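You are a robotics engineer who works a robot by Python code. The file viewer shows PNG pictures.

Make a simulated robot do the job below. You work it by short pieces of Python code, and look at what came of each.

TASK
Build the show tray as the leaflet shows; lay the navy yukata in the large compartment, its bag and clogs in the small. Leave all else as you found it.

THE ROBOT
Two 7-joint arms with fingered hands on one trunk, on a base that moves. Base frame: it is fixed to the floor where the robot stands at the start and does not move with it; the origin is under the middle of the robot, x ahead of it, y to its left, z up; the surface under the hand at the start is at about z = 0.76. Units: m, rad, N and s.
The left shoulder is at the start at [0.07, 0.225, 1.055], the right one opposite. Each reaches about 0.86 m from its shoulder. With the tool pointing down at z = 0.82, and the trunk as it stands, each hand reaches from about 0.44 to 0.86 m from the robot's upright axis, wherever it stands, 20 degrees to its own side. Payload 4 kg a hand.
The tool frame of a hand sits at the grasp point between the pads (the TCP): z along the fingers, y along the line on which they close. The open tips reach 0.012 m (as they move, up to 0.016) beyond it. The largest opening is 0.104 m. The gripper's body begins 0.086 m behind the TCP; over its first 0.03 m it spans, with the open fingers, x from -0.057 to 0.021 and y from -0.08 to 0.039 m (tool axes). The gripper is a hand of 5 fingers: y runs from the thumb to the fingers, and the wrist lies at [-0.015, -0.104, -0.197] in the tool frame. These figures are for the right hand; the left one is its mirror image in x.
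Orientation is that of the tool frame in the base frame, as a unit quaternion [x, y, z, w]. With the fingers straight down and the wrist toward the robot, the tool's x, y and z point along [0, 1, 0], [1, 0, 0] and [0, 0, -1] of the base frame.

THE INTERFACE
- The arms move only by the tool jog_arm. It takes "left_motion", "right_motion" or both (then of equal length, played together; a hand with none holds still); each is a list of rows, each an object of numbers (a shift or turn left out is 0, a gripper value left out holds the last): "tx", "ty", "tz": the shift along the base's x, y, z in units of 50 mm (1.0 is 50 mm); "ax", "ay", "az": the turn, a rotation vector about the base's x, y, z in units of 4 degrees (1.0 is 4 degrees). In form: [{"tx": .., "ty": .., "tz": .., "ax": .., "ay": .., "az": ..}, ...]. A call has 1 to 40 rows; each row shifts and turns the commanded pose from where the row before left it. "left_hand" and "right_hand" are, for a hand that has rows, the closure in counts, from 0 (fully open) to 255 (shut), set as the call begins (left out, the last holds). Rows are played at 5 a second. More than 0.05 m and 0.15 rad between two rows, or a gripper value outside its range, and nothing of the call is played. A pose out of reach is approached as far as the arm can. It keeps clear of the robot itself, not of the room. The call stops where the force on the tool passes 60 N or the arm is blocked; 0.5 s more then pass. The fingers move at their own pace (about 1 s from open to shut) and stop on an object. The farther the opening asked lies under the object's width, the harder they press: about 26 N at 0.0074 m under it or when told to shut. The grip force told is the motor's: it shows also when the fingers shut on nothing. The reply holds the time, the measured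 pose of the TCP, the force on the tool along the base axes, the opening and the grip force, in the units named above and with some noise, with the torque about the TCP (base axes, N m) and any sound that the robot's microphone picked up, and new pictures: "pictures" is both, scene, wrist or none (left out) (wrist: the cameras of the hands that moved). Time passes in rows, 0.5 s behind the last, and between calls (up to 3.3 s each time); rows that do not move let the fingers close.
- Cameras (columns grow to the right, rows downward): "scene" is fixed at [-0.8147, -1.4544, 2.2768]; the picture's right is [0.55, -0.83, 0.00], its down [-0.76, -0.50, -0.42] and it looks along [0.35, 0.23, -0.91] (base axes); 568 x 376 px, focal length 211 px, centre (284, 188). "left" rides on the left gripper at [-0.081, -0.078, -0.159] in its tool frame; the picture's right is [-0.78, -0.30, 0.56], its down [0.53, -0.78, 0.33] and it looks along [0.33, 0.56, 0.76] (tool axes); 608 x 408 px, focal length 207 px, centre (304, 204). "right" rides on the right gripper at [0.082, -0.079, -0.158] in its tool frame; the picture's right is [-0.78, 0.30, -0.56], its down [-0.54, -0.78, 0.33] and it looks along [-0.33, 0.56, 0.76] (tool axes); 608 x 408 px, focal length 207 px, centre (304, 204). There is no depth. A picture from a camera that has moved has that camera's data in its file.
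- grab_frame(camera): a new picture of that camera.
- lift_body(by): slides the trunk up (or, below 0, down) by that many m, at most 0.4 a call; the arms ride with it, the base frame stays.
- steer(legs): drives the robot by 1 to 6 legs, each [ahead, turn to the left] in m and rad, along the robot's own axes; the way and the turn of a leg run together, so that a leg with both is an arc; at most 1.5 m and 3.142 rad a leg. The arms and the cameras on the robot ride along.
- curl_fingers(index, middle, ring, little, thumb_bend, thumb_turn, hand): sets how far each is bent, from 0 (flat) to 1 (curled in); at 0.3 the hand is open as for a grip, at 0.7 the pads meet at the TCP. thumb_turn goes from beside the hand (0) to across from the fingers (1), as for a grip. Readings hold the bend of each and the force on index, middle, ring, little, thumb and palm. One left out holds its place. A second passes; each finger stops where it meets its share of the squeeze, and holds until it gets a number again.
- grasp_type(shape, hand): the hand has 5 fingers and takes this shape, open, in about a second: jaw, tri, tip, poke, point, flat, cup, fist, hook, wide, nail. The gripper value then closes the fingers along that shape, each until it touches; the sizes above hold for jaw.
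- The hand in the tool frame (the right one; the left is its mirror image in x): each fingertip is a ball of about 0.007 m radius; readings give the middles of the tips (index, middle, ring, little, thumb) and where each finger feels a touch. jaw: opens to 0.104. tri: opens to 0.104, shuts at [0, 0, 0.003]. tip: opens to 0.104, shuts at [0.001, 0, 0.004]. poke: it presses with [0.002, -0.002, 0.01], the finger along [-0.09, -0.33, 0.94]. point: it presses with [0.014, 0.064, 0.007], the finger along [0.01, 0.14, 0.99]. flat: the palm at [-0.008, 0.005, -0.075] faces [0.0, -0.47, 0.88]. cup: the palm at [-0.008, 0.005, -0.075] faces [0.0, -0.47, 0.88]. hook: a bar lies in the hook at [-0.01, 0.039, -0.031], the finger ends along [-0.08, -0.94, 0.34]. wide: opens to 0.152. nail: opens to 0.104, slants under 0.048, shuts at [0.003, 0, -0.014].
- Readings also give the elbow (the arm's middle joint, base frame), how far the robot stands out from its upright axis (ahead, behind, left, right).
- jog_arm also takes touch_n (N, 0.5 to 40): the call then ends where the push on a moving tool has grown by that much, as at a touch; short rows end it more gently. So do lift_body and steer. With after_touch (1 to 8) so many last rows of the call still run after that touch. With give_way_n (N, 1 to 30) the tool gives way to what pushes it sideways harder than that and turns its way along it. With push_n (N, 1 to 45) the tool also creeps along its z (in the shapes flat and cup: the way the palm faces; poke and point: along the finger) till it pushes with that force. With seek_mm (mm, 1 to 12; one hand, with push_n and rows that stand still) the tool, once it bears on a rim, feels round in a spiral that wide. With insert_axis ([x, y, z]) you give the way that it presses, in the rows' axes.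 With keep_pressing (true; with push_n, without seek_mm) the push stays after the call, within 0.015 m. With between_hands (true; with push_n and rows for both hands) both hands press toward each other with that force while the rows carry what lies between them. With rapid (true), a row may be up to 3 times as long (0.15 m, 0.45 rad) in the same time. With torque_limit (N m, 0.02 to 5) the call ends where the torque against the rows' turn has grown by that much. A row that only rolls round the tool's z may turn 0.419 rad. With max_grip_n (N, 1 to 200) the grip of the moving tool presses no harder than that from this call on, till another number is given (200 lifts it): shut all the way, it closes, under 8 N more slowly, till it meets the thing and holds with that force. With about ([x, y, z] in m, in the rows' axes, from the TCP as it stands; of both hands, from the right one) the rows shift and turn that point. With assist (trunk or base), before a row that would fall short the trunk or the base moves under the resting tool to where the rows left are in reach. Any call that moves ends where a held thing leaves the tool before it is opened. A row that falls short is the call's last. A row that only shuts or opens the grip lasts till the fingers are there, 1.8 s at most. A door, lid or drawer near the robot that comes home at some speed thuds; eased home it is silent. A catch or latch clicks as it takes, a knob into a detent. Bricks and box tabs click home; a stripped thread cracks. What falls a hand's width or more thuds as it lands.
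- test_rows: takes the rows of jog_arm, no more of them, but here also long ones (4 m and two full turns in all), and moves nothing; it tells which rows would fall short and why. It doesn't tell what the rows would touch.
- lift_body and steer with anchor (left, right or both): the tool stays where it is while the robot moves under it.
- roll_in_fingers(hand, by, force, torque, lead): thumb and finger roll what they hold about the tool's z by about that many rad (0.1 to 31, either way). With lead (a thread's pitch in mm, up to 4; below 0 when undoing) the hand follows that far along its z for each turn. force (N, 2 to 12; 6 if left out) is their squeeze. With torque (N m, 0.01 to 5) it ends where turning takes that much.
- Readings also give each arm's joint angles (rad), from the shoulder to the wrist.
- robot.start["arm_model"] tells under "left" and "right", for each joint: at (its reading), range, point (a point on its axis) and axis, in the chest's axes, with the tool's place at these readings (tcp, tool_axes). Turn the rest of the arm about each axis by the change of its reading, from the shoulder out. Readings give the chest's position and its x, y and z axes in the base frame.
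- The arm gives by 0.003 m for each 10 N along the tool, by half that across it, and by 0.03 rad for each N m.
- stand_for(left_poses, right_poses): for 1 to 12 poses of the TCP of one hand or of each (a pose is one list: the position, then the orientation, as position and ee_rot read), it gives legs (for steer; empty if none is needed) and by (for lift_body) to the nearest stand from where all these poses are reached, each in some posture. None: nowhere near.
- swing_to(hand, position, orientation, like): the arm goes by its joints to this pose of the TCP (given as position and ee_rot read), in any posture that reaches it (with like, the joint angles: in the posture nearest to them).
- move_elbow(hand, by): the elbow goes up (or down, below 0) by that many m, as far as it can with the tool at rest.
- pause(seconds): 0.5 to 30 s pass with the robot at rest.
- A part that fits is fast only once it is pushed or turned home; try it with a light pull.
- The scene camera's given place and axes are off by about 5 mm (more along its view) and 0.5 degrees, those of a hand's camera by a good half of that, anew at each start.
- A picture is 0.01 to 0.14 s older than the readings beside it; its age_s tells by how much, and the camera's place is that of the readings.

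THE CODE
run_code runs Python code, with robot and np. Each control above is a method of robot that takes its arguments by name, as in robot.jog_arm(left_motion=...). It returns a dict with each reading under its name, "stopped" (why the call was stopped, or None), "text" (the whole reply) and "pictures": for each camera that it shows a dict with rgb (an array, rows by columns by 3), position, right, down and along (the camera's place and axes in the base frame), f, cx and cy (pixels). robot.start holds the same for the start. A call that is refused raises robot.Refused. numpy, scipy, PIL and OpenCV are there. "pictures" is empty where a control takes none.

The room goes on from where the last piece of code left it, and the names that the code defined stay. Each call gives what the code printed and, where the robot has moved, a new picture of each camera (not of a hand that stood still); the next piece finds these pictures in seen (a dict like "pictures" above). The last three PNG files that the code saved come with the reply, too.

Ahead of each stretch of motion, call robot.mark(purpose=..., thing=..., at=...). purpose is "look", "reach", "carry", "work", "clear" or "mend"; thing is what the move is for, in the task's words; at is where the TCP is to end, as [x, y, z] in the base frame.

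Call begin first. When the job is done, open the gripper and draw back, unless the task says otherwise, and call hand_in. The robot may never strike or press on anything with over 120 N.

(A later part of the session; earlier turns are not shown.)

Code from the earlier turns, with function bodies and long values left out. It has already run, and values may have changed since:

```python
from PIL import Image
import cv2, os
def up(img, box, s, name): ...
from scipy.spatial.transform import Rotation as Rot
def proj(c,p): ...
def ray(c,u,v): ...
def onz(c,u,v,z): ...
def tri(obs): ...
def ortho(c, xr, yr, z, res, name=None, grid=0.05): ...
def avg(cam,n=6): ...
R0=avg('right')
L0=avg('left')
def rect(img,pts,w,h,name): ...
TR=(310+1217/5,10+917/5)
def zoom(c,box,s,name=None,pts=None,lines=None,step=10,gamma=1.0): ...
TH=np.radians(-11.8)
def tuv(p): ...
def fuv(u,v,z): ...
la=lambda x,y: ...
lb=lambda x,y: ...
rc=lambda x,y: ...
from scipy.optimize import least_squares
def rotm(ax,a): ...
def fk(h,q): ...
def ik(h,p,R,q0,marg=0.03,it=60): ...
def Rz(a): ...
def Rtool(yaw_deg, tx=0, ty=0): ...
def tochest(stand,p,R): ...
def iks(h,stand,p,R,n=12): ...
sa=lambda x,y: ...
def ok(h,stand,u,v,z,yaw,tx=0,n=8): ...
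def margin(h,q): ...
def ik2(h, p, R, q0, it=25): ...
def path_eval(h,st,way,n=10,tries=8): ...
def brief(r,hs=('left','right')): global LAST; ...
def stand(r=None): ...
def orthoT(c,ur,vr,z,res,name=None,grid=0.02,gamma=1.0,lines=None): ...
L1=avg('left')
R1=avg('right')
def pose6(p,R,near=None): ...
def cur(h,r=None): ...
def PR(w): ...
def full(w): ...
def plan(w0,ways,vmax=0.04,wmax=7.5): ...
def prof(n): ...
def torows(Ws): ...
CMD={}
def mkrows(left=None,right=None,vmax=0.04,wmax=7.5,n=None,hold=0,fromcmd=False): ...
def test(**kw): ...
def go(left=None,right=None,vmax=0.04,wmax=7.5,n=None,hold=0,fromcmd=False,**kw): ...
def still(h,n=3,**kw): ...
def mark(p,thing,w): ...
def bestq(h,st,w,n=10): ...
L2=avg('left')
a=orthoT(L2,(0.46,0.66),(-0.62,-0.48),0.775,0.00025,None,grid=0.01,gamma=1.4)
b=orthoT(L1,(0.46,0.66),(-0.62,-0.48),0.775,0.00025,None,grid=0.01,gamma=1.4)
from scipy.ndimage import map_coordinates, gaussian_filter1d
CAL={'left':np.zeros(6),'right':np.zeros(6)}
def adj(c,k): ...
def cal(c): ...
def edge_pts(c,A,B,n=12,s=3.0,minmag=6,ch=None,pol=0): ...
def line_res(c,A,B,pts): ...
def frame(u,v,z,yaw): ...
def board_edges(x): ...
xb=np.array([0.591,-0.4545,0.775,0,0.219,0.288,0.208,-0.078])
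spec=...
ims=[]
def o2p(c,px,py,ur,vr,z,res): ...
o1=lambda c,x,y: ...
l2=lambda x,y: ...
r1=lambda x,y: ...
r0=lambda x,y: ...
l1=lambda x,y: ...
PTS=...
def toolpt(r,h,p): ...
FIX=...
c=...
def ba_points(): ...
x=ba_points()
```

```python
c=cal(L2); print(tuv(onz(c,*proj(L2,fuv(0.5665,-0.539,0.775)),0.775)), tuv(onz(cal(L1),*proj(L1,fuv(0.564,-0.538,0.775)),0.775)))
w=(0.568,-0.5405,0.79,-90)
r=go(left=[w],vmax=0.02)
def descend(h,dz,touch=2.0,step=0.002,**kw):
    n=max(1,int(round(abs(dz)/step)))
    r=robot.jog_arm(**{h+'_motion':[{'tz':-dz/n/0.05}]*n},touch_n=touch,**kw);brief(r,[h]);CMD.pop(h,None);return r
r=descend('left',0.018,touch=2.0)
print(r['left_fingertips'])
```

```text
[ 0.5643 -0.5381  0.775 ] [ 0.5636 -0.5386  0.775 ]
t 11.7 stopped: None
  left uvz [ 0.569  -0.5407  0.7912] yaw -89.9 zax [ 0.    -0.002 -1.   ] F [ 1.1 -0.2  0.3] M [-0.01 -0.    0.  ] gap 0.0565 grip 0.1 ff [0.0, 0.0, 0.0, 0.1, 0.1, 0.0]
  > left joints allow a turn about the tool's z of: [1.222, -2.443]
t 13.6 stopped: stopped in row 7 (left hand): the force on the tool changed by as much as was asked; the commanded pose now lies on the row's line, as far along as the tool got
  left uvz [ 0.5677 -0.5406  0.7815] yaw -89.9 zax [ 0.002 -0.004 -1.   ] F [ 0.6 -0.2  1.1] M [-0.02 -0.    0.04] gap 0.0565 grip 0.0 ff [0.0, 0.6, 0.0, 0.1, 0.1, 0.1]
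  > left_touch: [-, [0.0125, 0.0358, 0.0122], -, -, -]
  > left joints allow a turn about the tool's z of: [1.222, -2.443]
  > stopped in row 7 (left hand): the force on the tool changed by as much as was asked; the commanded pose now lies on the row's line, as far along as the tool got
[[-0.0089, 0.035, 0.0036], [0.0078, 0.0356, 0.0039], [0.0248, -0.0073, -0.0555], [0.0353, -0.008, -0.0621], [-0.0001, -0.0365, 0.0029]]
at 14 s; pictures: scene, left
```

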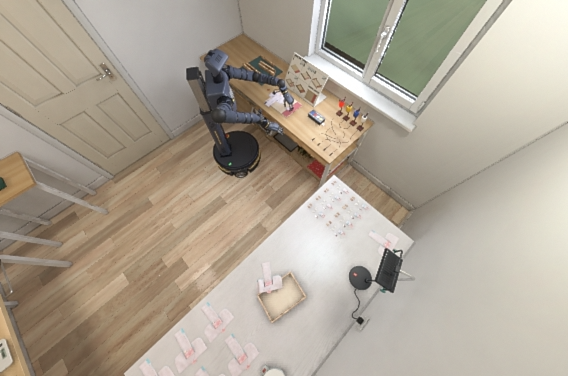

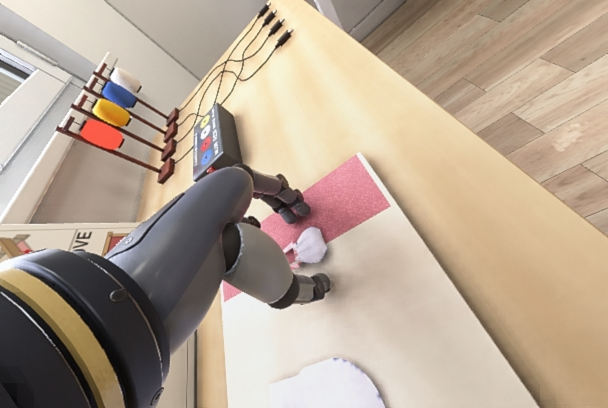

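```python
def shot(h,n=5):
    c=avg(h,n);c['hand']=h;c['tcp']=np.array(LAST[h+'_position']) if h+'_position' in LAST else None
    c['quat']=LAST.get(h+'_ee_rot');c['tips']=LAST.get(h+'_fingertips');return c
L3=shot('left');print(LAST.keys())
c=cal(L3)
zoom(c,(260,180,360,310),9,'a.png',gamma=1.3,pts=[toolpt(LAST,'left',p) for p in np.array(LAST['left_fingertips'])[[0,1,4]]]+[toolpt(LAST,'left',[0,0,0.004])])
orthoT(c,(0.46,0.66),(-0.62,-0.48),0.775,0.00025,'b.png',grid=0.01,gamma=1.4)
```

```text
dict_keys(['stopped', 'text', 'time', 'left_position', 'left_ee_rot', 'left_wrist_force', 'left_moment', 'left_finger_gap', 'left_gripper_force', 'left_shape', 'left_bend', 'left_finger forces', 'left_fingertips', 'left_touch', 'left_joint angles', 'left_elbow', 'right_position', 'right_ee_rot', 'right_wrist_force', 'right_moment', 'right_finger_gap', 'right_gripper_force', 'right_shape', 'right_bend', 'right_finger forces', 'right_fingertips', 'right_joint angles', 'right_elbow', "left joints allow a turn about the tool's z of", 'trunk travel left (down, up)', 'robot x, y, heading', 'stands out', 'chest position', 'chest axes', 'stopped in row 7 (left hand)', 'pictures'])
at 14 s; pictures: a.png, b.png
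```

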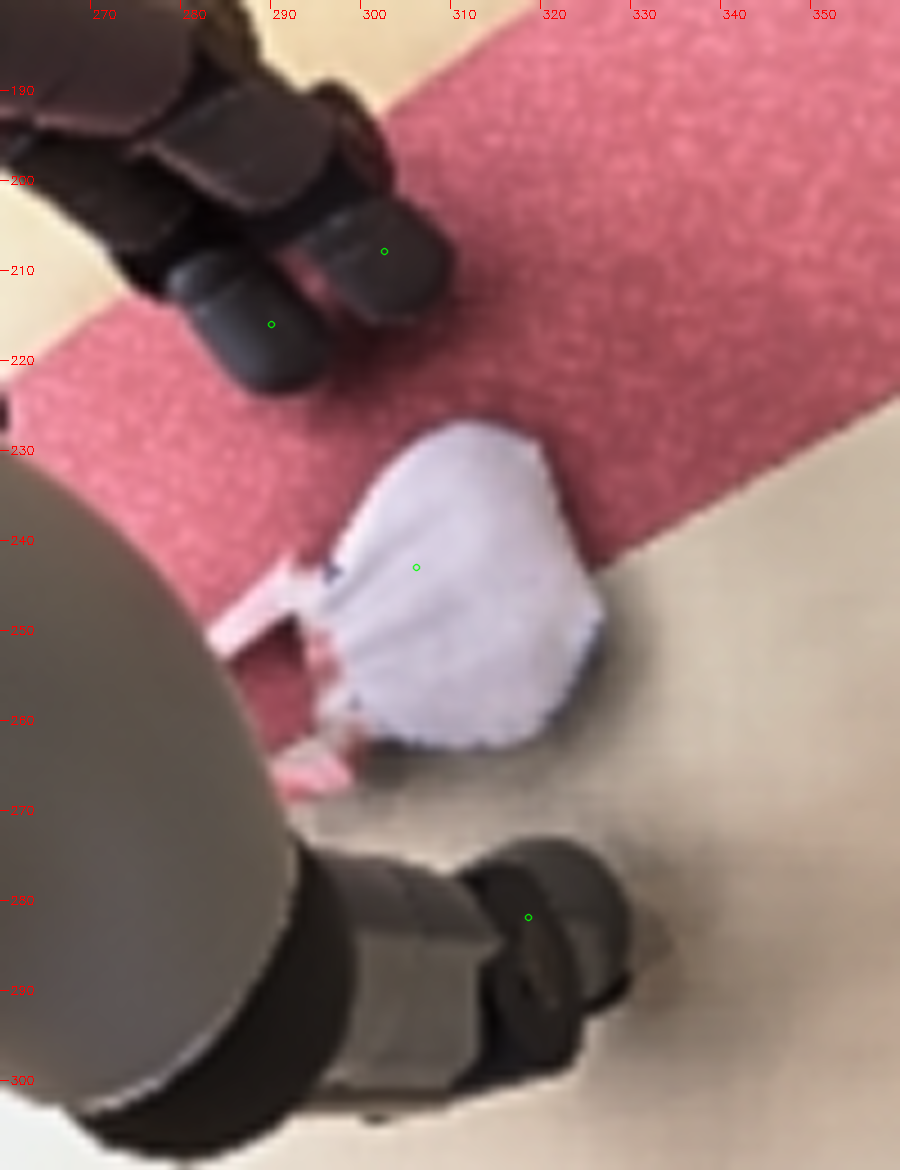

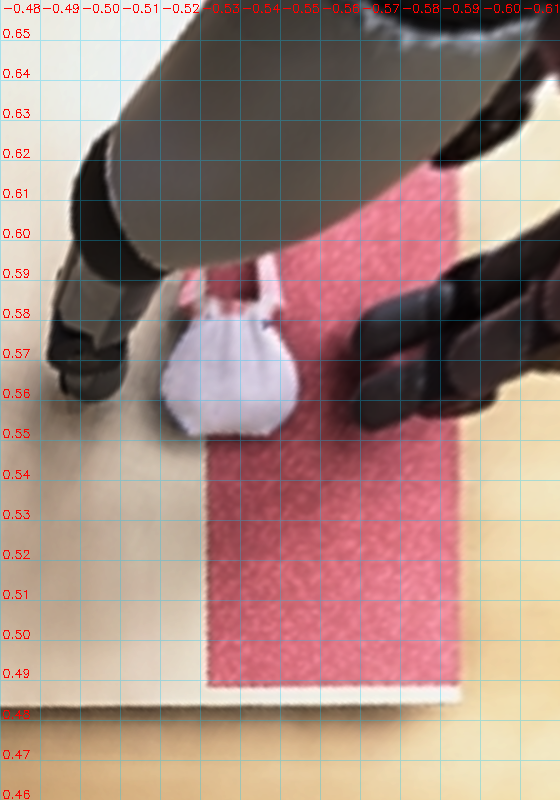

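```python
r=go(left=[(0.5645,-0.538,0.7822,-90)],n=2,hold=6,left_hand=255,max_grip_n=6)
print(r['left_fingertips'])
```

```text
t 15.7 stopped: None
  left uvz [ 0.5633 -0.5396  0.7829] yaw -90.4 zax [-0.004  0.004 -1.   ] F [-0.1 -0.   0.5] M [ 0.01  0.03 -0.02] gap 0.0028 grip 0.2 ff [0.1, 0.1, 0.0, 0.0, 0.0, 0.0]
  > left joints allow a turn about the tool's z of: [1.222, -2.443]
[[-0.0093, 0.0105, 0.0043], [0.0084, 0.0047, 0.004], [0.0248, -0.0073, -0.0555], [0.0353, -0.008, -0.0621], [-0.0003, -0.0114, 0.0028]]
at 16 s; pictures: scene, left
```

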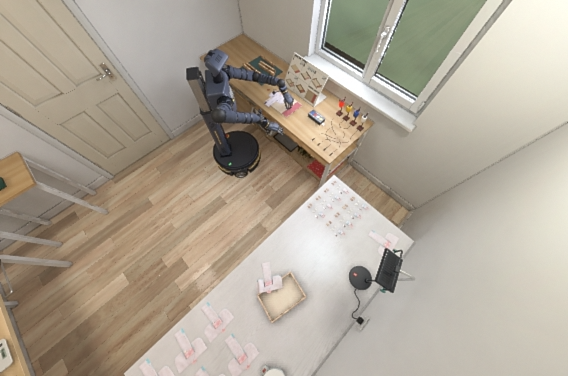

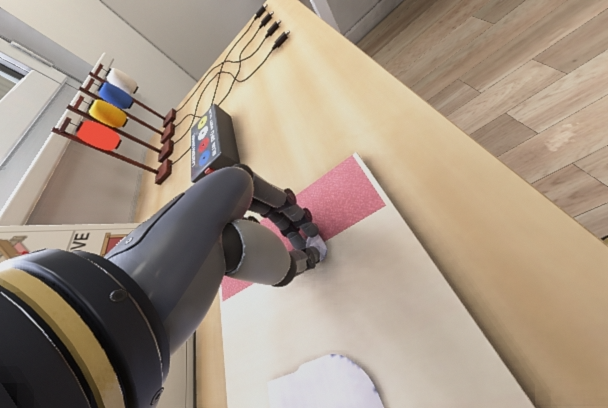

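```python
L4=shot('left')
zoom(cal(L4),(260,190,360,300),10,'a.png',gamma=0.9,pts=[toolpt(LAST,'left',p) for p in np.array(LAST['left_fingertips'])[[0,1,4]]])
Rr=shot('right');zoom(Rr,(0,0,160,110),8,'b.png',gamma=1.1)
print(LAST['text'])
```

```text
time: 15.7
left_position: [0.441, -0.6434, 0.7829]
left_ee_rot: [0.994, -0.106, -0.002, -0.002]
left_wrist_force: [-0.1, 0.0, 0.5]
left_mean force: [0.02, 0.07, 0.19]
left_moment: [0.02, 0.03, -0.02]
left_finger_gap: 0.0028
left_gripper_force: 0.2
left_shape: tri
left_bend: [0.68, 0.7, 0.95, 0.96, 0.68, 1.0]
left_finger forces: [0.1, 0.1, 0.0, 0.0, 0.0, 0.0]
left_fingertips: [[-0.0093, 0.0105, 0.0043], [0.0084, 0.0047, 0.004], [0.0248, -0.0073, -0.0555], [0.0353, -0.008, -0.0621], [-0.0003, -0.0114, 0.0028]]
left_joint angles: [1.044, 0.25, -0.988, 1.419, 1.031, -1.229, -0.089]
left_elbow: [0.4995, -0.2448, 0.8976]
right_position: [0.0644, -0.7613, 0.898]
right_ee_rot: [0.921, 0.389, 0.001, 0.0]
right_wrist_force: [0.5, 0.2, 0.4]
right_mean force: [0.03, -0.04, -0.16]
right_moment: [0.04, -0.02, -0.03]
right_finger_gap: 0.1035
right_gripper_force: 0.0
right_shape: jaw
right_bend: [0.3, 0.3, 0.3, 0.3, 0.3, 0.97]
right_finger forces: [0.0, 0.0, 0.1, 0.1, 0.0, 0.0]
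right_fingertips: [[0.0057, 0.0582, 0.0031], [-0.0111, 0.0587, 0.0042], [-0.028, 0.0588, 0.0001], [-0.0425, 0.0565, -0.0183], [0.0004, -0.059, 0.0011]]
right_joint angles: [0.173, 2.286, -0.456, 2.327, 1.431, -0.419, 0.853]
right_elbow: [-0.2542, -0.5874, 1.2637]
left joints allow a turn about the tool's z of: [1.222, -2.443]
trunk travel left (down, up): [-0.549, 0.391]
robot x, y, heading: [0.0426, -0.206, -0.775]
stands out: [0.657, 0.27, 0.369, 0.557]
chest position: [0.0434, -0.2047, 1.0532]
chest axes: [[0.7171, -0.6969, -0.0001], [0.6969, 0.7171, 0.0001], [0.0, -0.0002, 1.0]]
at 16 s; pictures: a.png, b.png
```

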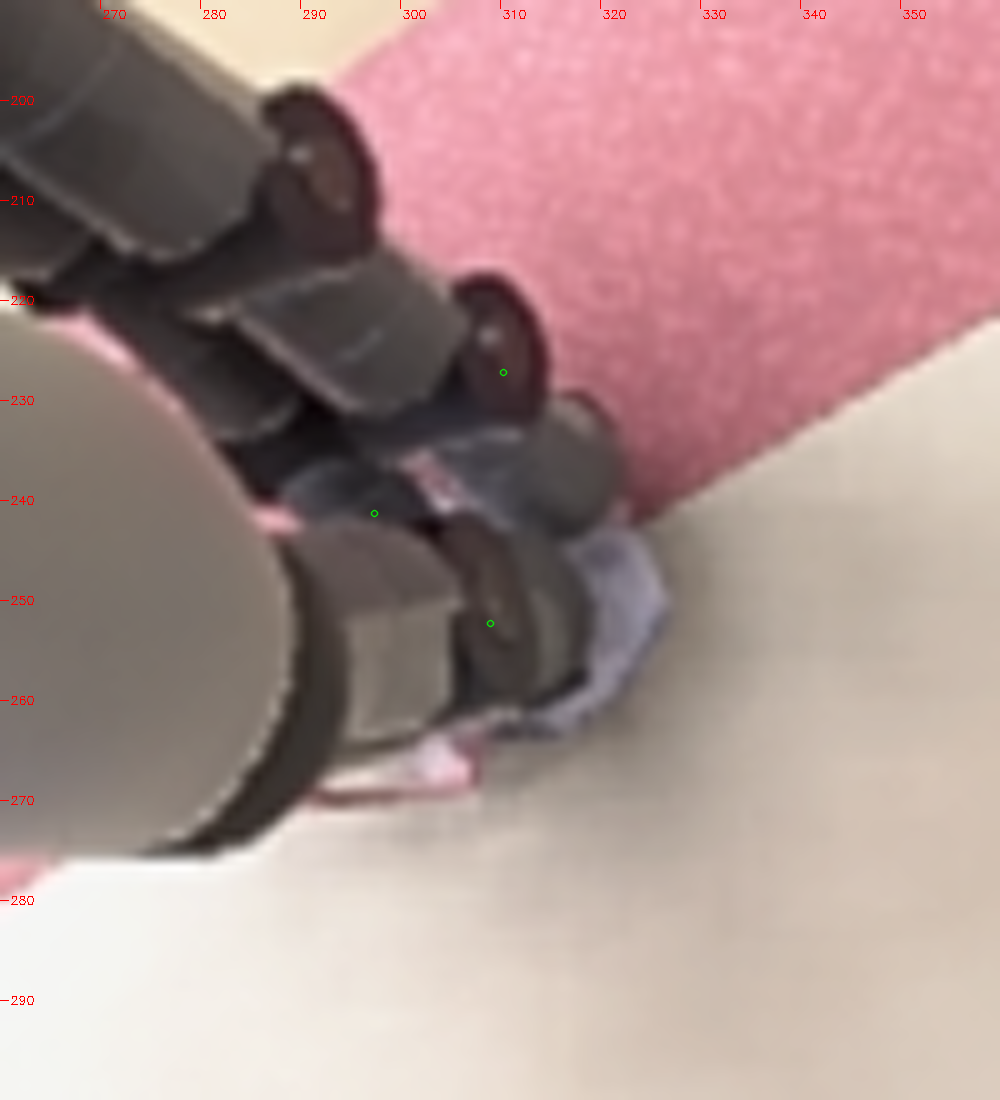

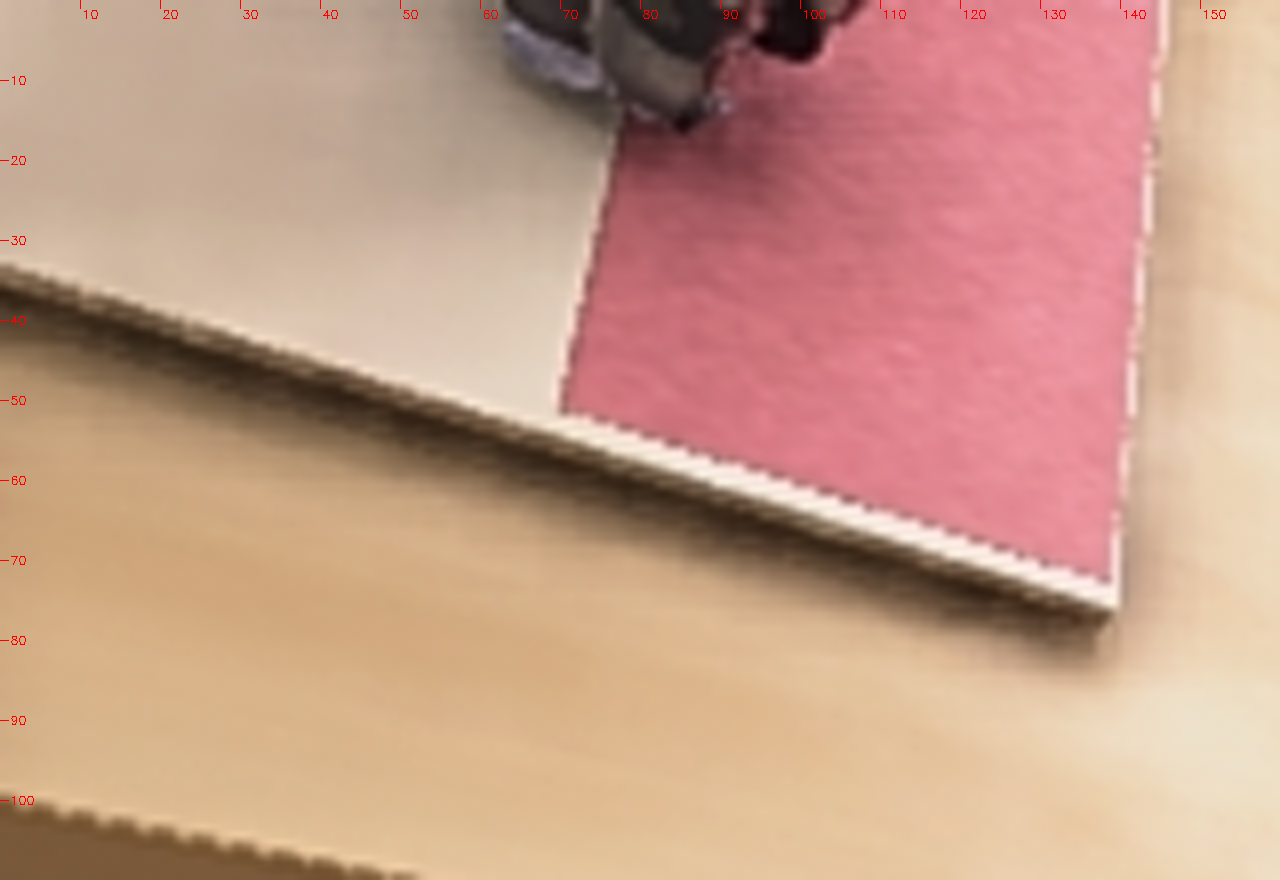

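```python
r=robot.pause(seconds=0.5);brief(r,['left']);print(r['left_fingertips'],r['left_bend'],r['left_mean force'])
```

```text
t 16.8 stopped: None
  left uvz [ 0.5631 -0.5395  0.7832] yaw -90.4 zax [-0.004  0.004 -1.   ] F [0.7 0.7 2.7] M [ 0.01 -0.01 -0.02] gap 0.0 grip 6.1 ff [0.0, 0.1, 0.1, 0.0, 0.0, 0.1]
[[-0.0078, 0.002, 0.0028], [0.0094, -0.0001, 0.0039], [0.0254, -0.0069, -0.0592], [0.0362, -0.0082, -0.065], [-0.0009, -0.0036, 0.0027]] [0.71, 0.71, 0.98, 0.99, 0.7, 1.0] [-0.04, 0.43, 1.82]
at 17 s; pictures: scene
```

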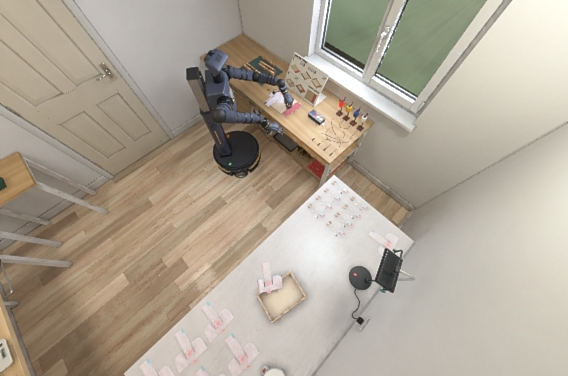

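```python
L5=shot('left');a=zoom(cal(L5),(270,200,350,290),8,None,gamma=0.9)
mark('carry','bag of the yukata',(0.69,-0.18,0.775))
r=go(left=[(0.5645,-0.538,0.813,-90)],vmax=0.012)
L6=shot('left');b=zoom(cal(L6),(270,200,350,290),8,None,gamma=0.9)
Image.fromarray(np.hstack([a,b])).save('a.png')
Rr=shot('right');zoom(Rr,(0,0,160,110),6,'b.png',gamma=1.1)
```

```text
t 18.2 stopped: None
  left uvz [ 0.5674 -0.5364  0.8113] yaw -89.8 zax [ 0.002 -0.004 -1.   ] F [0.2 0.2 0.1] M [-0.    0.01 -0.03] gap 0.0 grip 5.9 ff [0.1, 0.1, 0.1, 0.0, 0.0, 0.0]
  > left joints allow a turn about the tool's z of: [1.396, -2.618]
at 18 s; pictures: scene, left, a.png, b.png
```

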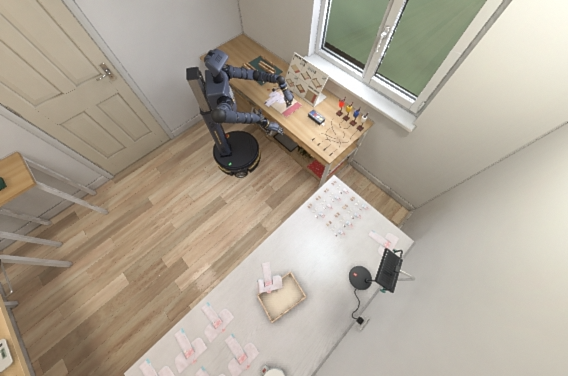

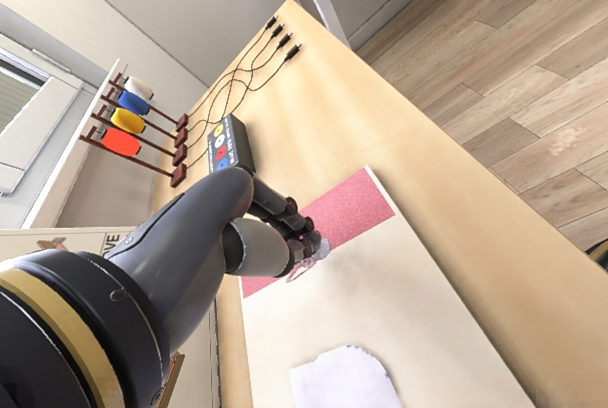

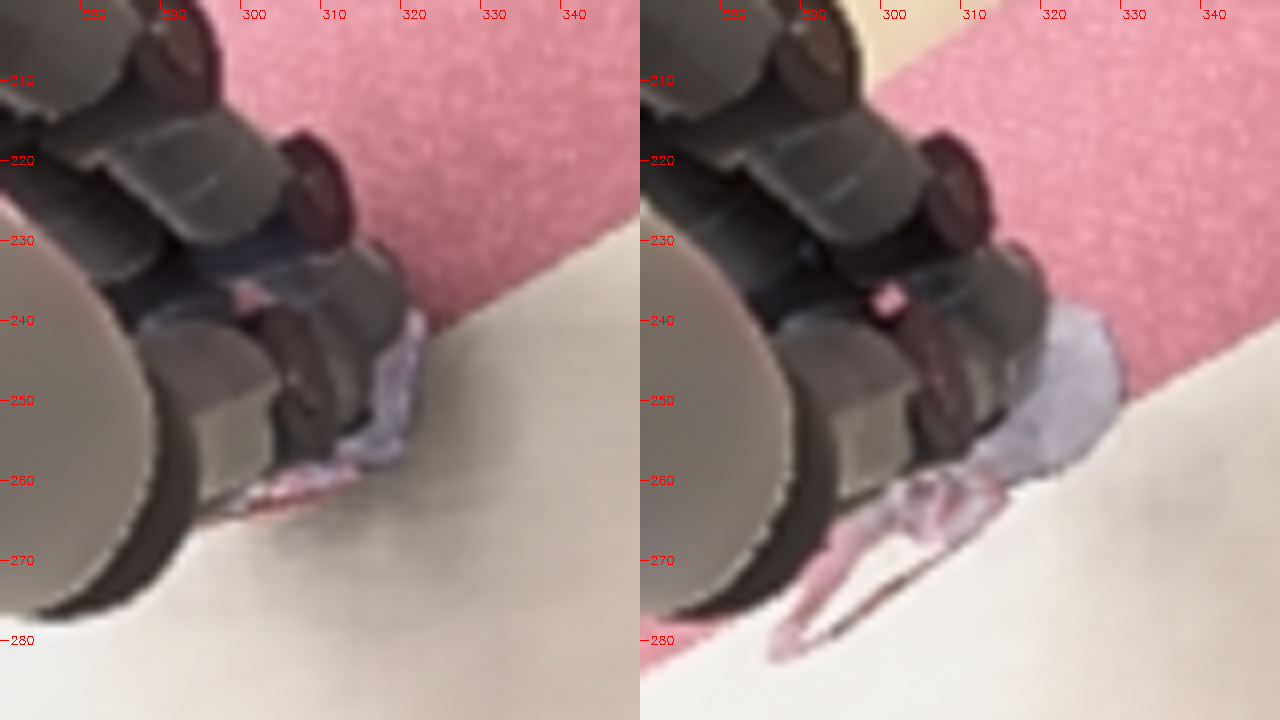

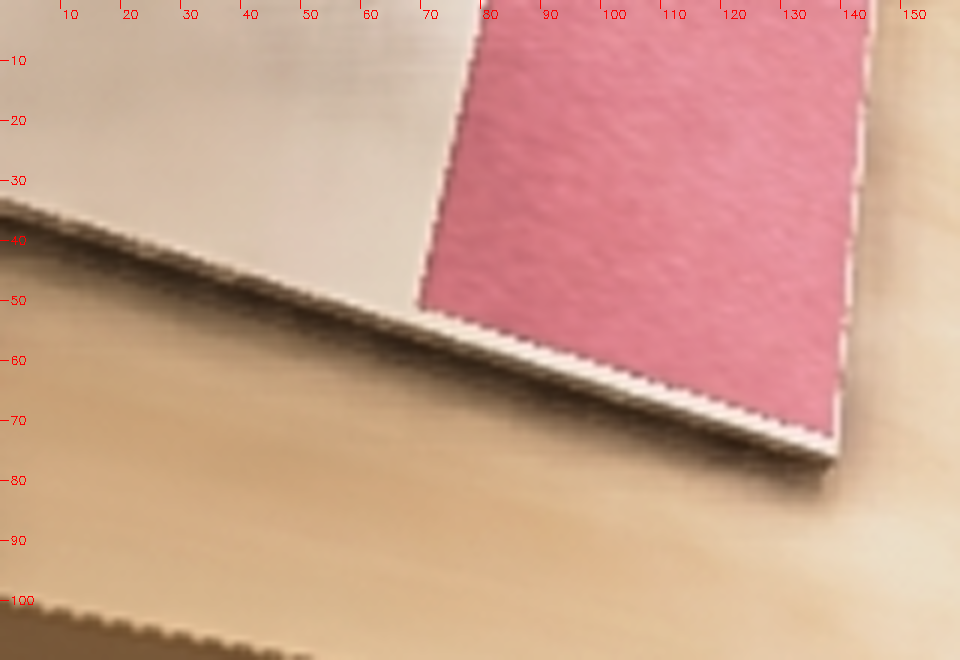

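```python
wl=[(0.585,-0.48,0.845,-90),(0.68,-0.22,0.835,-90),(0.69,-0.18,0.779,-90)]
wr=[(0.36,-0.60,0.88,-18),(0.612,-0.358,0.83,0)]
test(left=wl,right=wr)
r=go(left=wl,right=wr,right_hand=175)
print(r['right_fingertips'],r['right_joint angles'],r['left_joint angles'])
```

```text
16 rows: every row is in reach
left fingertips at the last pose, as now bent (base frame): [[0.629, -0.317, 0.777], [0.646, -0.318, 0.777], [0.663, -0.317, 0.846], [0.675, -0.32, 0.851], [0.638, -0.314, 0.778]]
right fingertips at the last pose, as now bent (base frame): [[0.584, -0.482, 0.827], [0.581, -0.499, 0.826], [0.578, -0.516, 0.83], [0.573, -0.53, 0.849], [0.468, -0.464, 0.828]]
t 23.4 stopped: None
  left uvz [ 0.6894 -0.1796  0.7805] yaw -89.8 zax [-0.002  0.002 -1.   ] F [0.6 0.1 0.4] M [-0.01  0.01  0.  ] gap 0.0 grip 5.8 ff [0.0, 0.0, 0.0, 0.1, 0.0, 0.0]
  right uvz [ 0.6125 -0.3586  0.8298] yaw 0.2 zax [-0.001 -0.004 -1.   ] F [-0.8 -0.7 -0.2] M [-0.02 -0.04 -0.02] gap 0.0335 grip 0.0 ff [0.0, 0.0, 0.0, 0.1, 0.0, 0.1]
  > left joints allow a turn about the tool's z of: [2.618, -3.142]
  > right joints allow a turn about the tool's z of: [1.222, -1.745]
[[0.0056, 0.0235, 0.0042], [-0.0113, 0.0228, 0.0045], [-0.0275, 0.024, -0.0004], [-0.0439, 0.0253, -0.0123], [0.0, -0.0247, 0.0025]] [1.239, 0.038, -1.26, 1.536, 0.747, -1.393, 0.806] [0.609, 1.148, -0.565, 1.716, 1.641, -1.19, -0.693]
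at 23 s; pictures: scene, right, left
```

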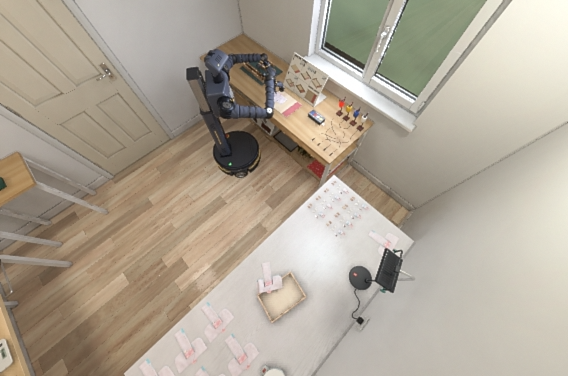

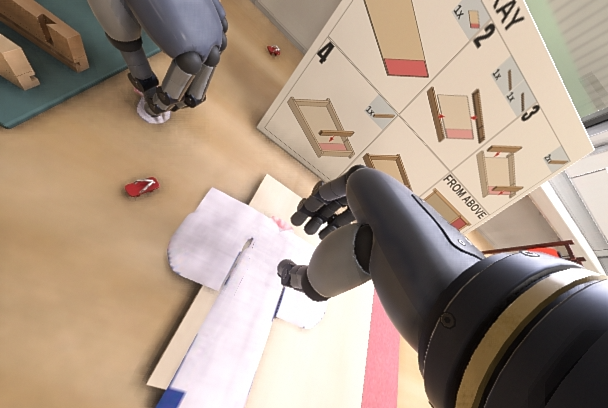

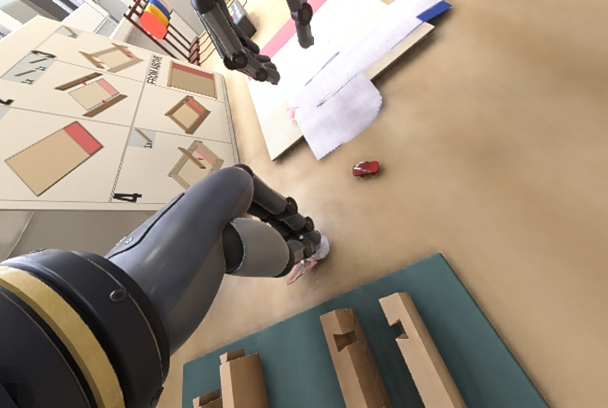

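```python
L7=shot('left');R2=shot('right')
zoom(L7,(180,275,480,408),5,'a.png',gamma=0.8)
zoom(R2,(0,0,200,140),7,'b.png',gamma=0.8)
orthoT(cal(R2),(0.44,0.72),(-0.48,-0.18),0.772,0.0003,'c.png',grid=0.01,gamma=1.6)
```

```text
at 23 s; pictures: a.png, b.png, c.png
```

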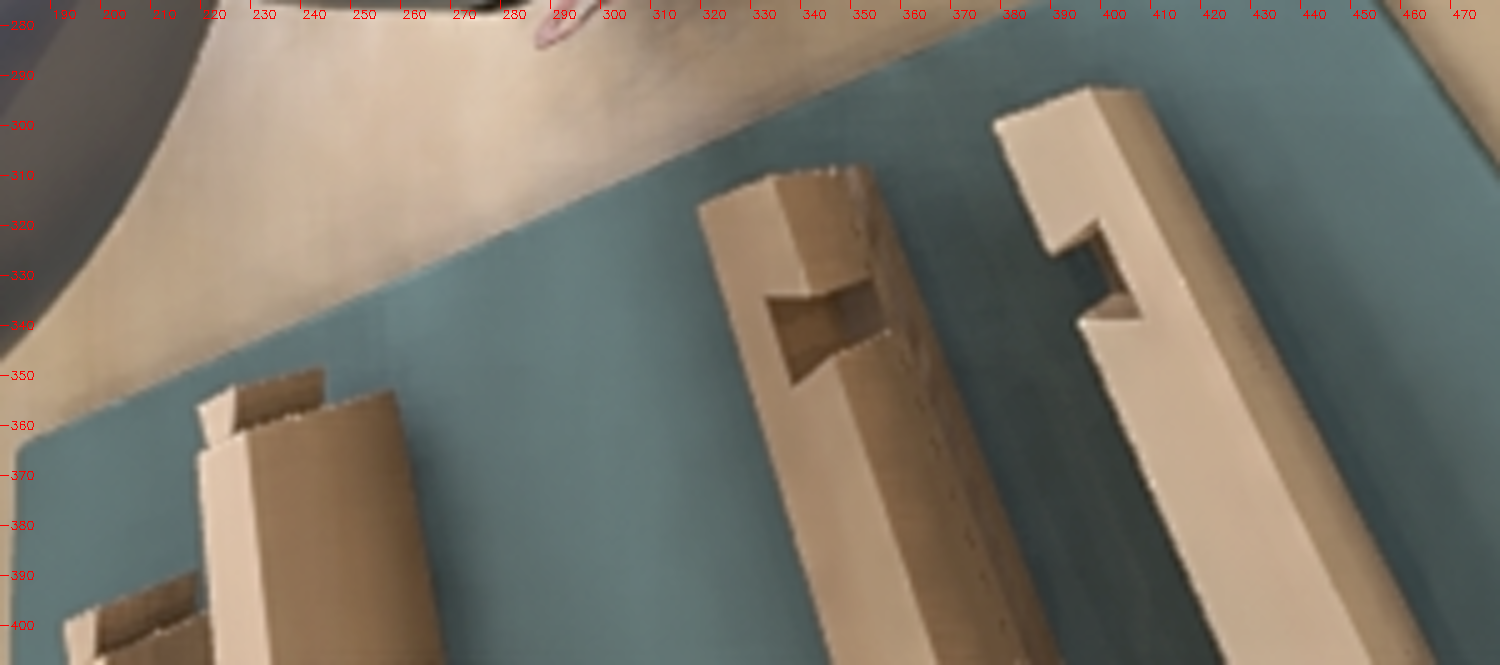

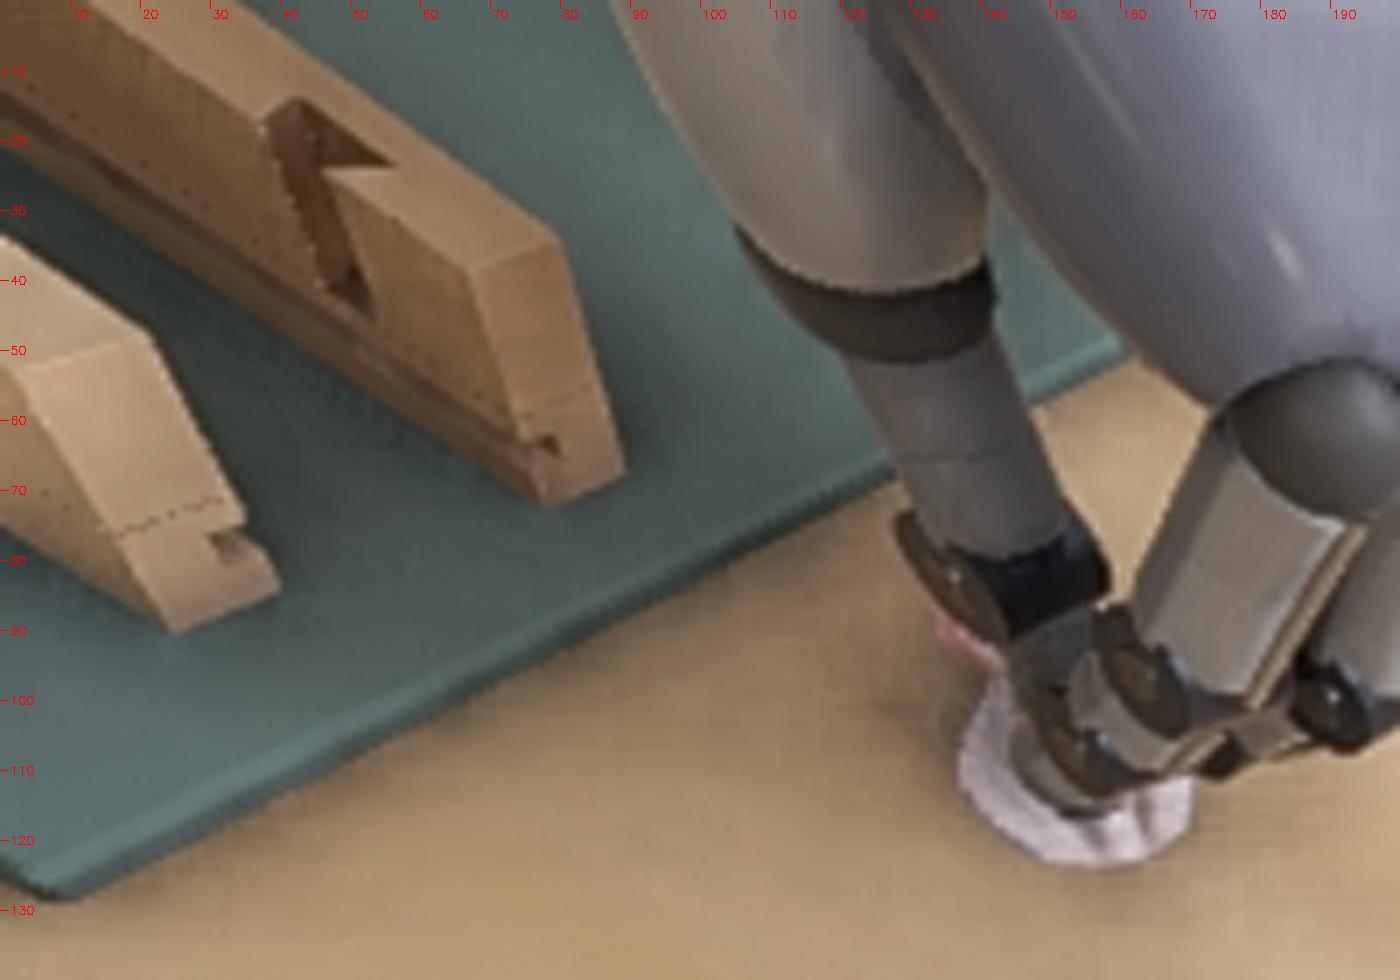

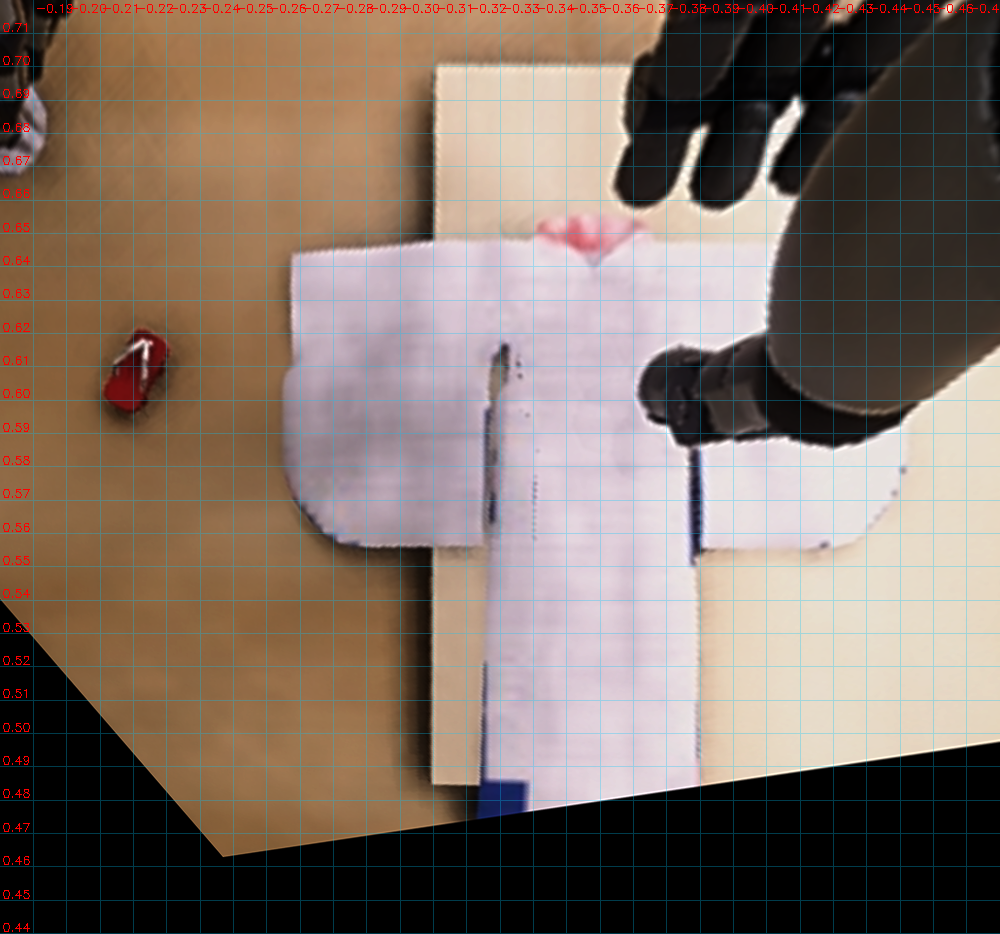

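```python
def crops(items,name,s=12,hw=12,cols=5):
    ims=[]
    for c,u,v in items:
        u0=int(np.clip(round(u)-hw,0,c['rgb'].shape[1]-2*hw));v0=int(np.clip(round(v)-hw,0,c['rgb'].shape[0]-2*hw))
        im=zoom(c,(u0,v0,u0+2*hw,v0+2*hw),s,step=5)
        cv2.drawMarker(im,(int((u-u0)*s),int((v-v0)*s)),(0,255,0),cv2.MARKER_CROSS,10,1);ims.append(im)
    while len(ims)%cols: ims.append(ims[0]*0)
    Image.fromarray(np.vstack([np.hstack(ims[i:i+cols]) for i in range(0,len(ims),cols)])).save(name)
crops([(R2,266.5,173),(R2,146,385),(L7,272,162),(L7,435,28),(L7,441,253),(R2,257,128),(L3,359,152),(L3,389,205),(L6,367,165),(L6,395,214),(R2,298,219),(R2,312,228),(R2,286,269),(L1,349,159),(L1,334,188)],'a.png')
```

```text
at 23 s; pictures: a.png
```

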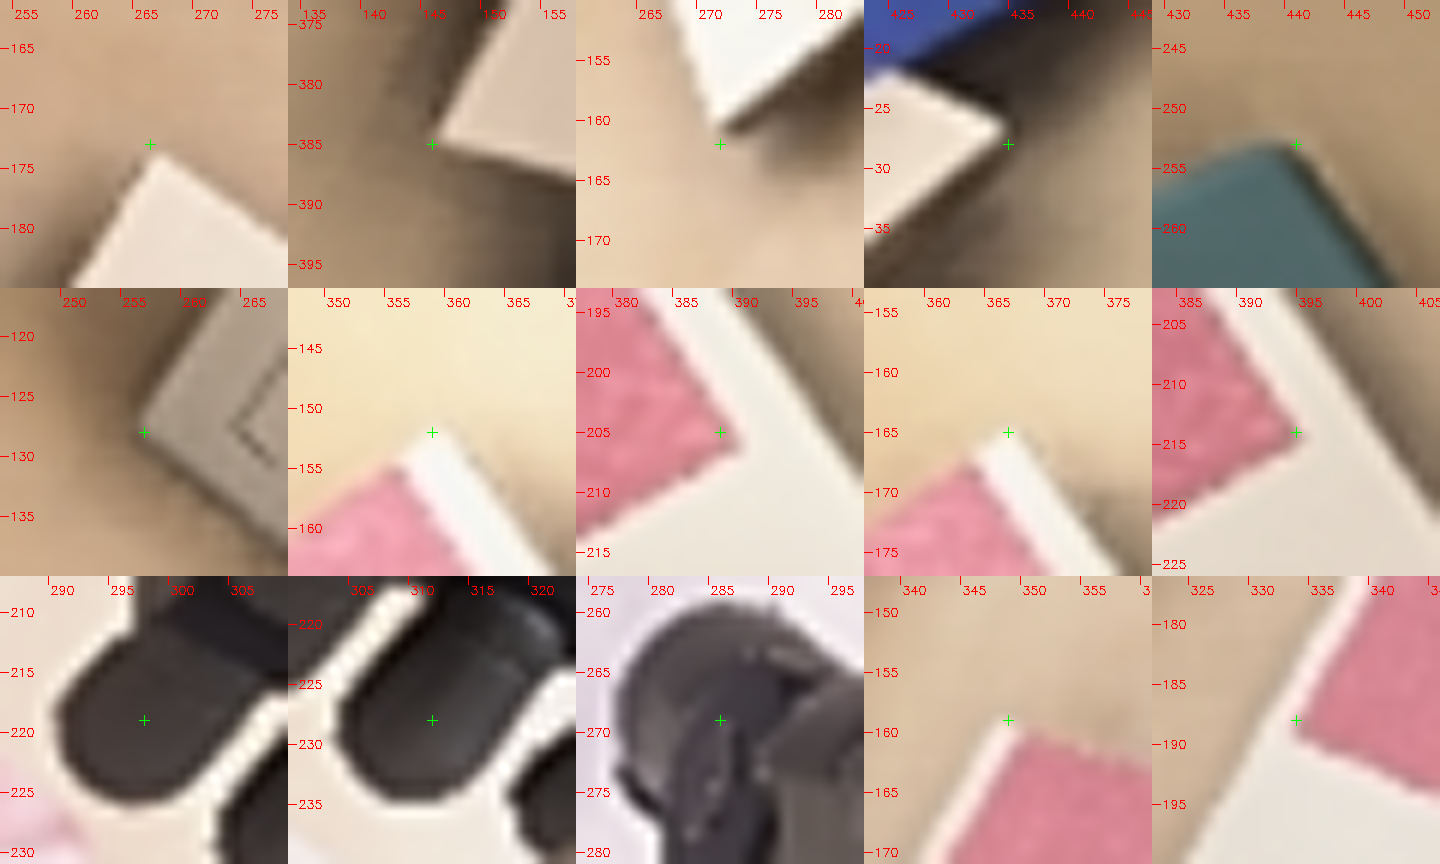

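```python
l7=lambda x,y:(L7,180+x/5,275+y/5); r2=lambda x,y:(R2,x/7,y/7)
PTS['ntoR']+=[l7(1090,85),r2(20,372)];PTS['ntiR']+=[l7(991,122),r2(150,338)];PTS['ftiR']+=[l7(775,175),r2(472,270)];PTS['ftoR']+=[l7(695,207),r2(558,238)]
PTS.pop('matNR');PTS.pop('matFR')
PTS['FL']=[(R2,267.1,173.2),(L7,271.4,161.6)];PTS['NL']+=[(R2,146.1,385.0),(L7,435.2,26.5)]
PTS['NR']+=[(L3,359.6,151.2),(L6,367.3,164.2)];PTS['redNR']+=[(L3,390.8,206.3),(L6,395.8,214.7)]
PTS['FR']=[(L1,348.3,158.6)];PTS['redFL']=[(L1,333.7,189.3)]
PTS['nboR']=[la(1030,968),r2(175,634),rc(402,1040)]
PTS['fbiR']=[r2(548,510),rc(560,978)]
PTS['e1t']+=[l7(236,385)]
ZFIX={'FL':0.770,'NL':0.770,'NR':0.770,'FR':0.770,'redFL':0.7702,'redNR':0.7702}
FIX=FIX[:2]+[(R2,toolpt(LAST,'right',[0.0058,0.0233,0.004]),(297.3,219.3)),(R2,toolpt(LAST,'right',[-0.0112,0.023,0.0044]),(310.3,228.5))]
def ba_points(show=True):
    names=list(PTS);views=[]
    for n in names:
        for c,_,_ in PTS[n]:
            if not any(c is v for v in views): views.append(c)
    vi=lambda c:[i for i,v in enumerate(views) if v is c][0]
    nv=len(views);o=12+6*nv
    x0=np.r_[CAL['left'],CAL['right'],np.zeros(6*nv),np.concatenate([tri([(cal(c),u,v) for c,u,v in PTS[n]])[0] if len(PTS[n])>1 else onz(cal(PTS[n][0][0]),*PTS[n][0][1:],ZFIX[n]) for n in names])]
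    def res(x):
        K={'left':x[:6],'right':x[6:12]};out=[]
        C=[adj(c,K[c['hand']]+x[12+6*i:18+6*i]) for i,c in enumerate(views)]
        for i,n in enumerate(names):
            p=x[o+3*i:o+3+3*i]
            for c,u,v in PTS[n]: out+=list((proj(C[vi(c)],p)-[u,v])/0.4)
            if n in ZFIX: out.append((p[2]-ZFIX[n])/0.0006)
        for c,p,uv in FIX: out+=list((proj(adj(c,K[c['hand']]),p)-uv)/0.8)
        for k in K.values(): out+=list(k[:3]/0.003)+list(k[3:]/0.005)
        for i in range(nv): out+=list(x[12+6*i:15+6*i]/0.0005)+list(x[15+6*i:18+6*i]/0.002)
        return np.array(out)
    s=least_squares(res,x0,x_scale=0.001,loss='soft_l1',f_scale=2);print(s.x[:6],s.x[6:12],np.sqrt(np.mean(s.fun**2)))
    out={n:tuv(s.x[o+3*i:o+3+3*i]) for i,n in enumerate(names)}
    if show:
        for n in names: print(n,out[n])
        print(s.fun.round(1))
    CAL['left']=s.x[:6];CAL['right']=s.x[6:12]
    return out
BP=ba_points()
a=orthoT(cal(L7),(0.62,0.83),(-0.135,-0.055),0.798,0.00015,None,grid=0.005,gamma=0.8)
Image.fromarray(np.rot90(a).copy()).save('a.png')
```

```text
[ 0.002   0.0011  0.0027  0.004   0.0002 -0.0047] [ 0.0037  0.0015 -0.0007 -0.0006  0.0046 -0.0019] 0.6296565539062859
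ntoR [ 0.6322 -0.1124  0.8008]
ntiR [ 0.644 -0.113  0.801]
ftiR [ 0.6736 -0.1169  0.8006]
ftoR [ 0.6853 -0.1173  0.8015]
e1t [ 0.7789 -0.1201  0.8006]
NR [ 0.4843 -0.6011  0.7699]
redNR [ 0.4886 -0.5347  0.7703]
NL [ 0.4827 -0.3121  0.7699]
leafTR [ 0.9041 -0.6829  1.0268]
FL [ 0.7035 -0.312   0.7698]
FR [ 0.7028 -0.6018  0.77  ]
redFL [ 0.6961 -0.5343  0.7702]
nboR [ 0.632  -0.1125  0.7668]
fbiR [ 0.6728 -0.1182  0.7685]
[ 0.6 -0.4  0.5  0.5 -0.6  1.1 -0.7  0.9 -0.5  0.4 -0.5 -0.8  0.8 -0.9  0.9 -0.9 -0.  -0.3  0.8  0.9 -1.2  0.4 -1.4  1.1 -0.3  0.7 -1.3 -1.3  0.4 -1.   1.
 -0.9  0.3 -0.   0.1  0.4  0.   0.3 -1.2 -0.2 -0.1  0.1  0.  -0.1 -0.2  3.6 -0.2 -0.   0.4  0.1 -0.1  0.2  0.7 -0.2  0.4  0.2  0.  -0.1 -1.3 -0.1 -0.1  0.3
 -0.8  0.2  0.6 -0.2  1.2 -0.7 -0.1 -0.2  0.7 -0.1 -0.1 -0.1 -0.  -0.1  0.1 -0.1 -0.2 -0.1 -0.3 -0.3  0.   0.   0.   0.   0.   0.   0.  -0.7  0.1  0.2 -1.6
 -0.2 -0.   0.1  0.1 -0.3  0.1  1.2  0.8  0.9  0.8  0.6  0.5  0.   0.7  0.4  0.9  0.8  0.  -0.9  1.2  0.5 -0.2 -0.1  0.9 -0.4  0.  -0.4 -0.1  0.4  0.1 -0.5
 -0.4 -0.5 -0.5  0.4 -0.8  0.1 -0.1 -0.5 -0.4  1.1  0.4  0.9 -0.5  0.3  0.3 -0.  -0.  -0.5 -0.3  0.3  0.5 -0.3 -1.  -0.5 -0.4  0.7  0.1 -0.5 -0.4  0.2  0.3
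 -0.1  0.2 -0.1  0.6  0.2 -0.4 -0.2  0.1  0.1 -0.4 -0.1  0.8 -0.9 -0.2  0.7  0.8 -0.2]
at 23 s; pictures: a.png
```

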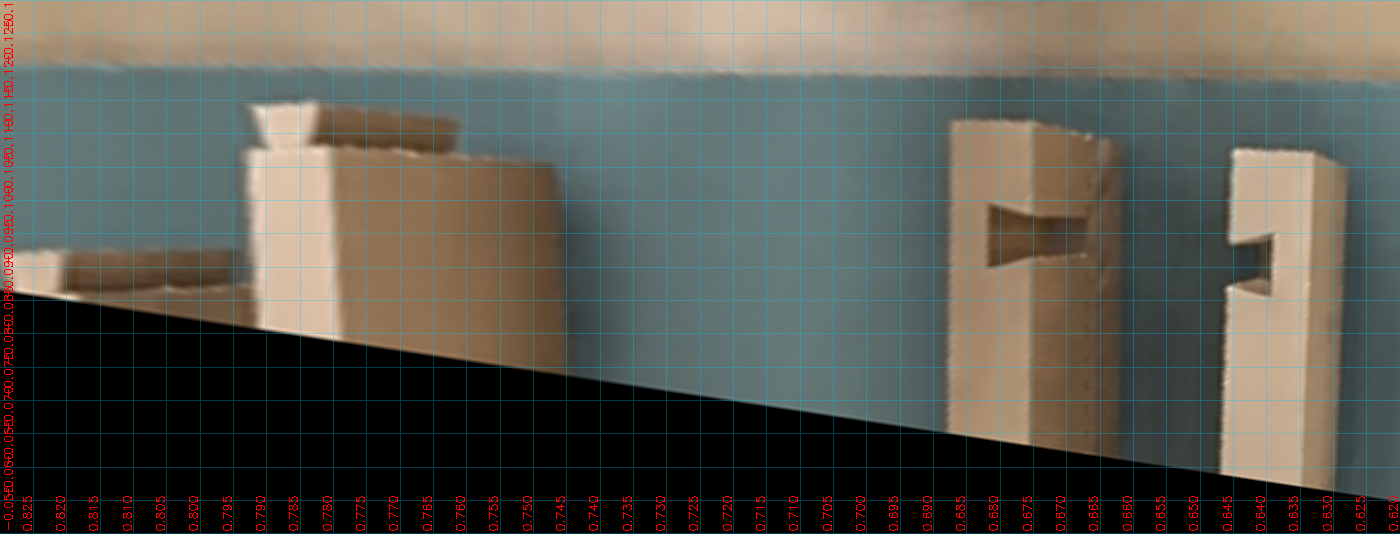

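```python
print(tuv(onz(cal(R2),*proj(adj(R2,x[6:12]),fuv(0.647,-0.3580,0.772)),0.772)))
r=go(left=[(0.69,-0.18,0.776,-90)],n=2)
mark('clear','bag of the yukata',(0.69,-0.18,0.84))
r=still('left',2,left_hand=150,max_grip_n=200)
mark('reach','navy yukata',(0.621,-0.357,0.782))
r=go(left=[(0.69,-0.175,0.845,-90)],right=[(0.621,-0.357,0.791,0)],right_hand=192,vmax=0.025)
print(r['right_fingertips'])
```

```text
[ 0.6475 -0.3599  0.772 ]
t 24.2 stopped: None
  left uvz [ 0.6897 -0.1796  0.7761] yaw -90.4 zax [-0.002  0.002 -1.   ] F [-0.3  0.1  0.2] M [-0.01 -0.02  0.01] gap 0.0 grip 5.5 ff [0.0, 0.0, 0.0, 0.1, 0.0, 0.1]
  > left joints allow a turn about the tool's z of: [2.618, -3.142]
t 25.5 stopped: None
  left uvz [ 0.6896 -0.1797  0.7761] yaw -90.4 zax [-0.002  0.002 -1.   ] F [-1.  -0.2  0.1] M [-0.    0.01 -0.02] gap 0.0406 grip 0.0 ff [0.0, 0.0, 0.0, 0.0, 0.0, 0.1]
  > left joints allow a turn about the tool's z of: [2.618, -3.142]
t 27.2 stopped: None
  left uvz [ 0.6887 -0.175   0.8441] yaw -89.9 zax [ 0.004 -0.004 -1.   ] F [-0.5  0.5  0.4] M [ 0.02 -0.03  0.  ] gap 0.0411 grip 0.1 ff [0.1, 0.0, 0.1, 0.0, 0.0, 0.1]
  right uvz [ 0.6217 -0.3577  0.7909] yaw 0.2 zax [ 0.    -0.003 -1.   ] F [-0.4 -0.4  0. ] M [-0.   -0.04 -0.02] gap 0.0252 grip 0.0 ff [0.1, 0.0, 0.0, 0.1, 0.0, 0.1]
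  > left joints allow a turn about the tool's z of: [2.618, -3.316]
  > right joints allow a turn about the tool's z of: [1.047, -1.745]
[[0.0058, 0.0199, 0.0042], [-0.0111, 0.0205, 0.0036], [-0.0268, 0.0214, 0.0007], [-0.0429, 0.0223, -0.0111], [0.0002, -0.0211, 0.0037]]
at 27 s; pictures: scene, right, left
```

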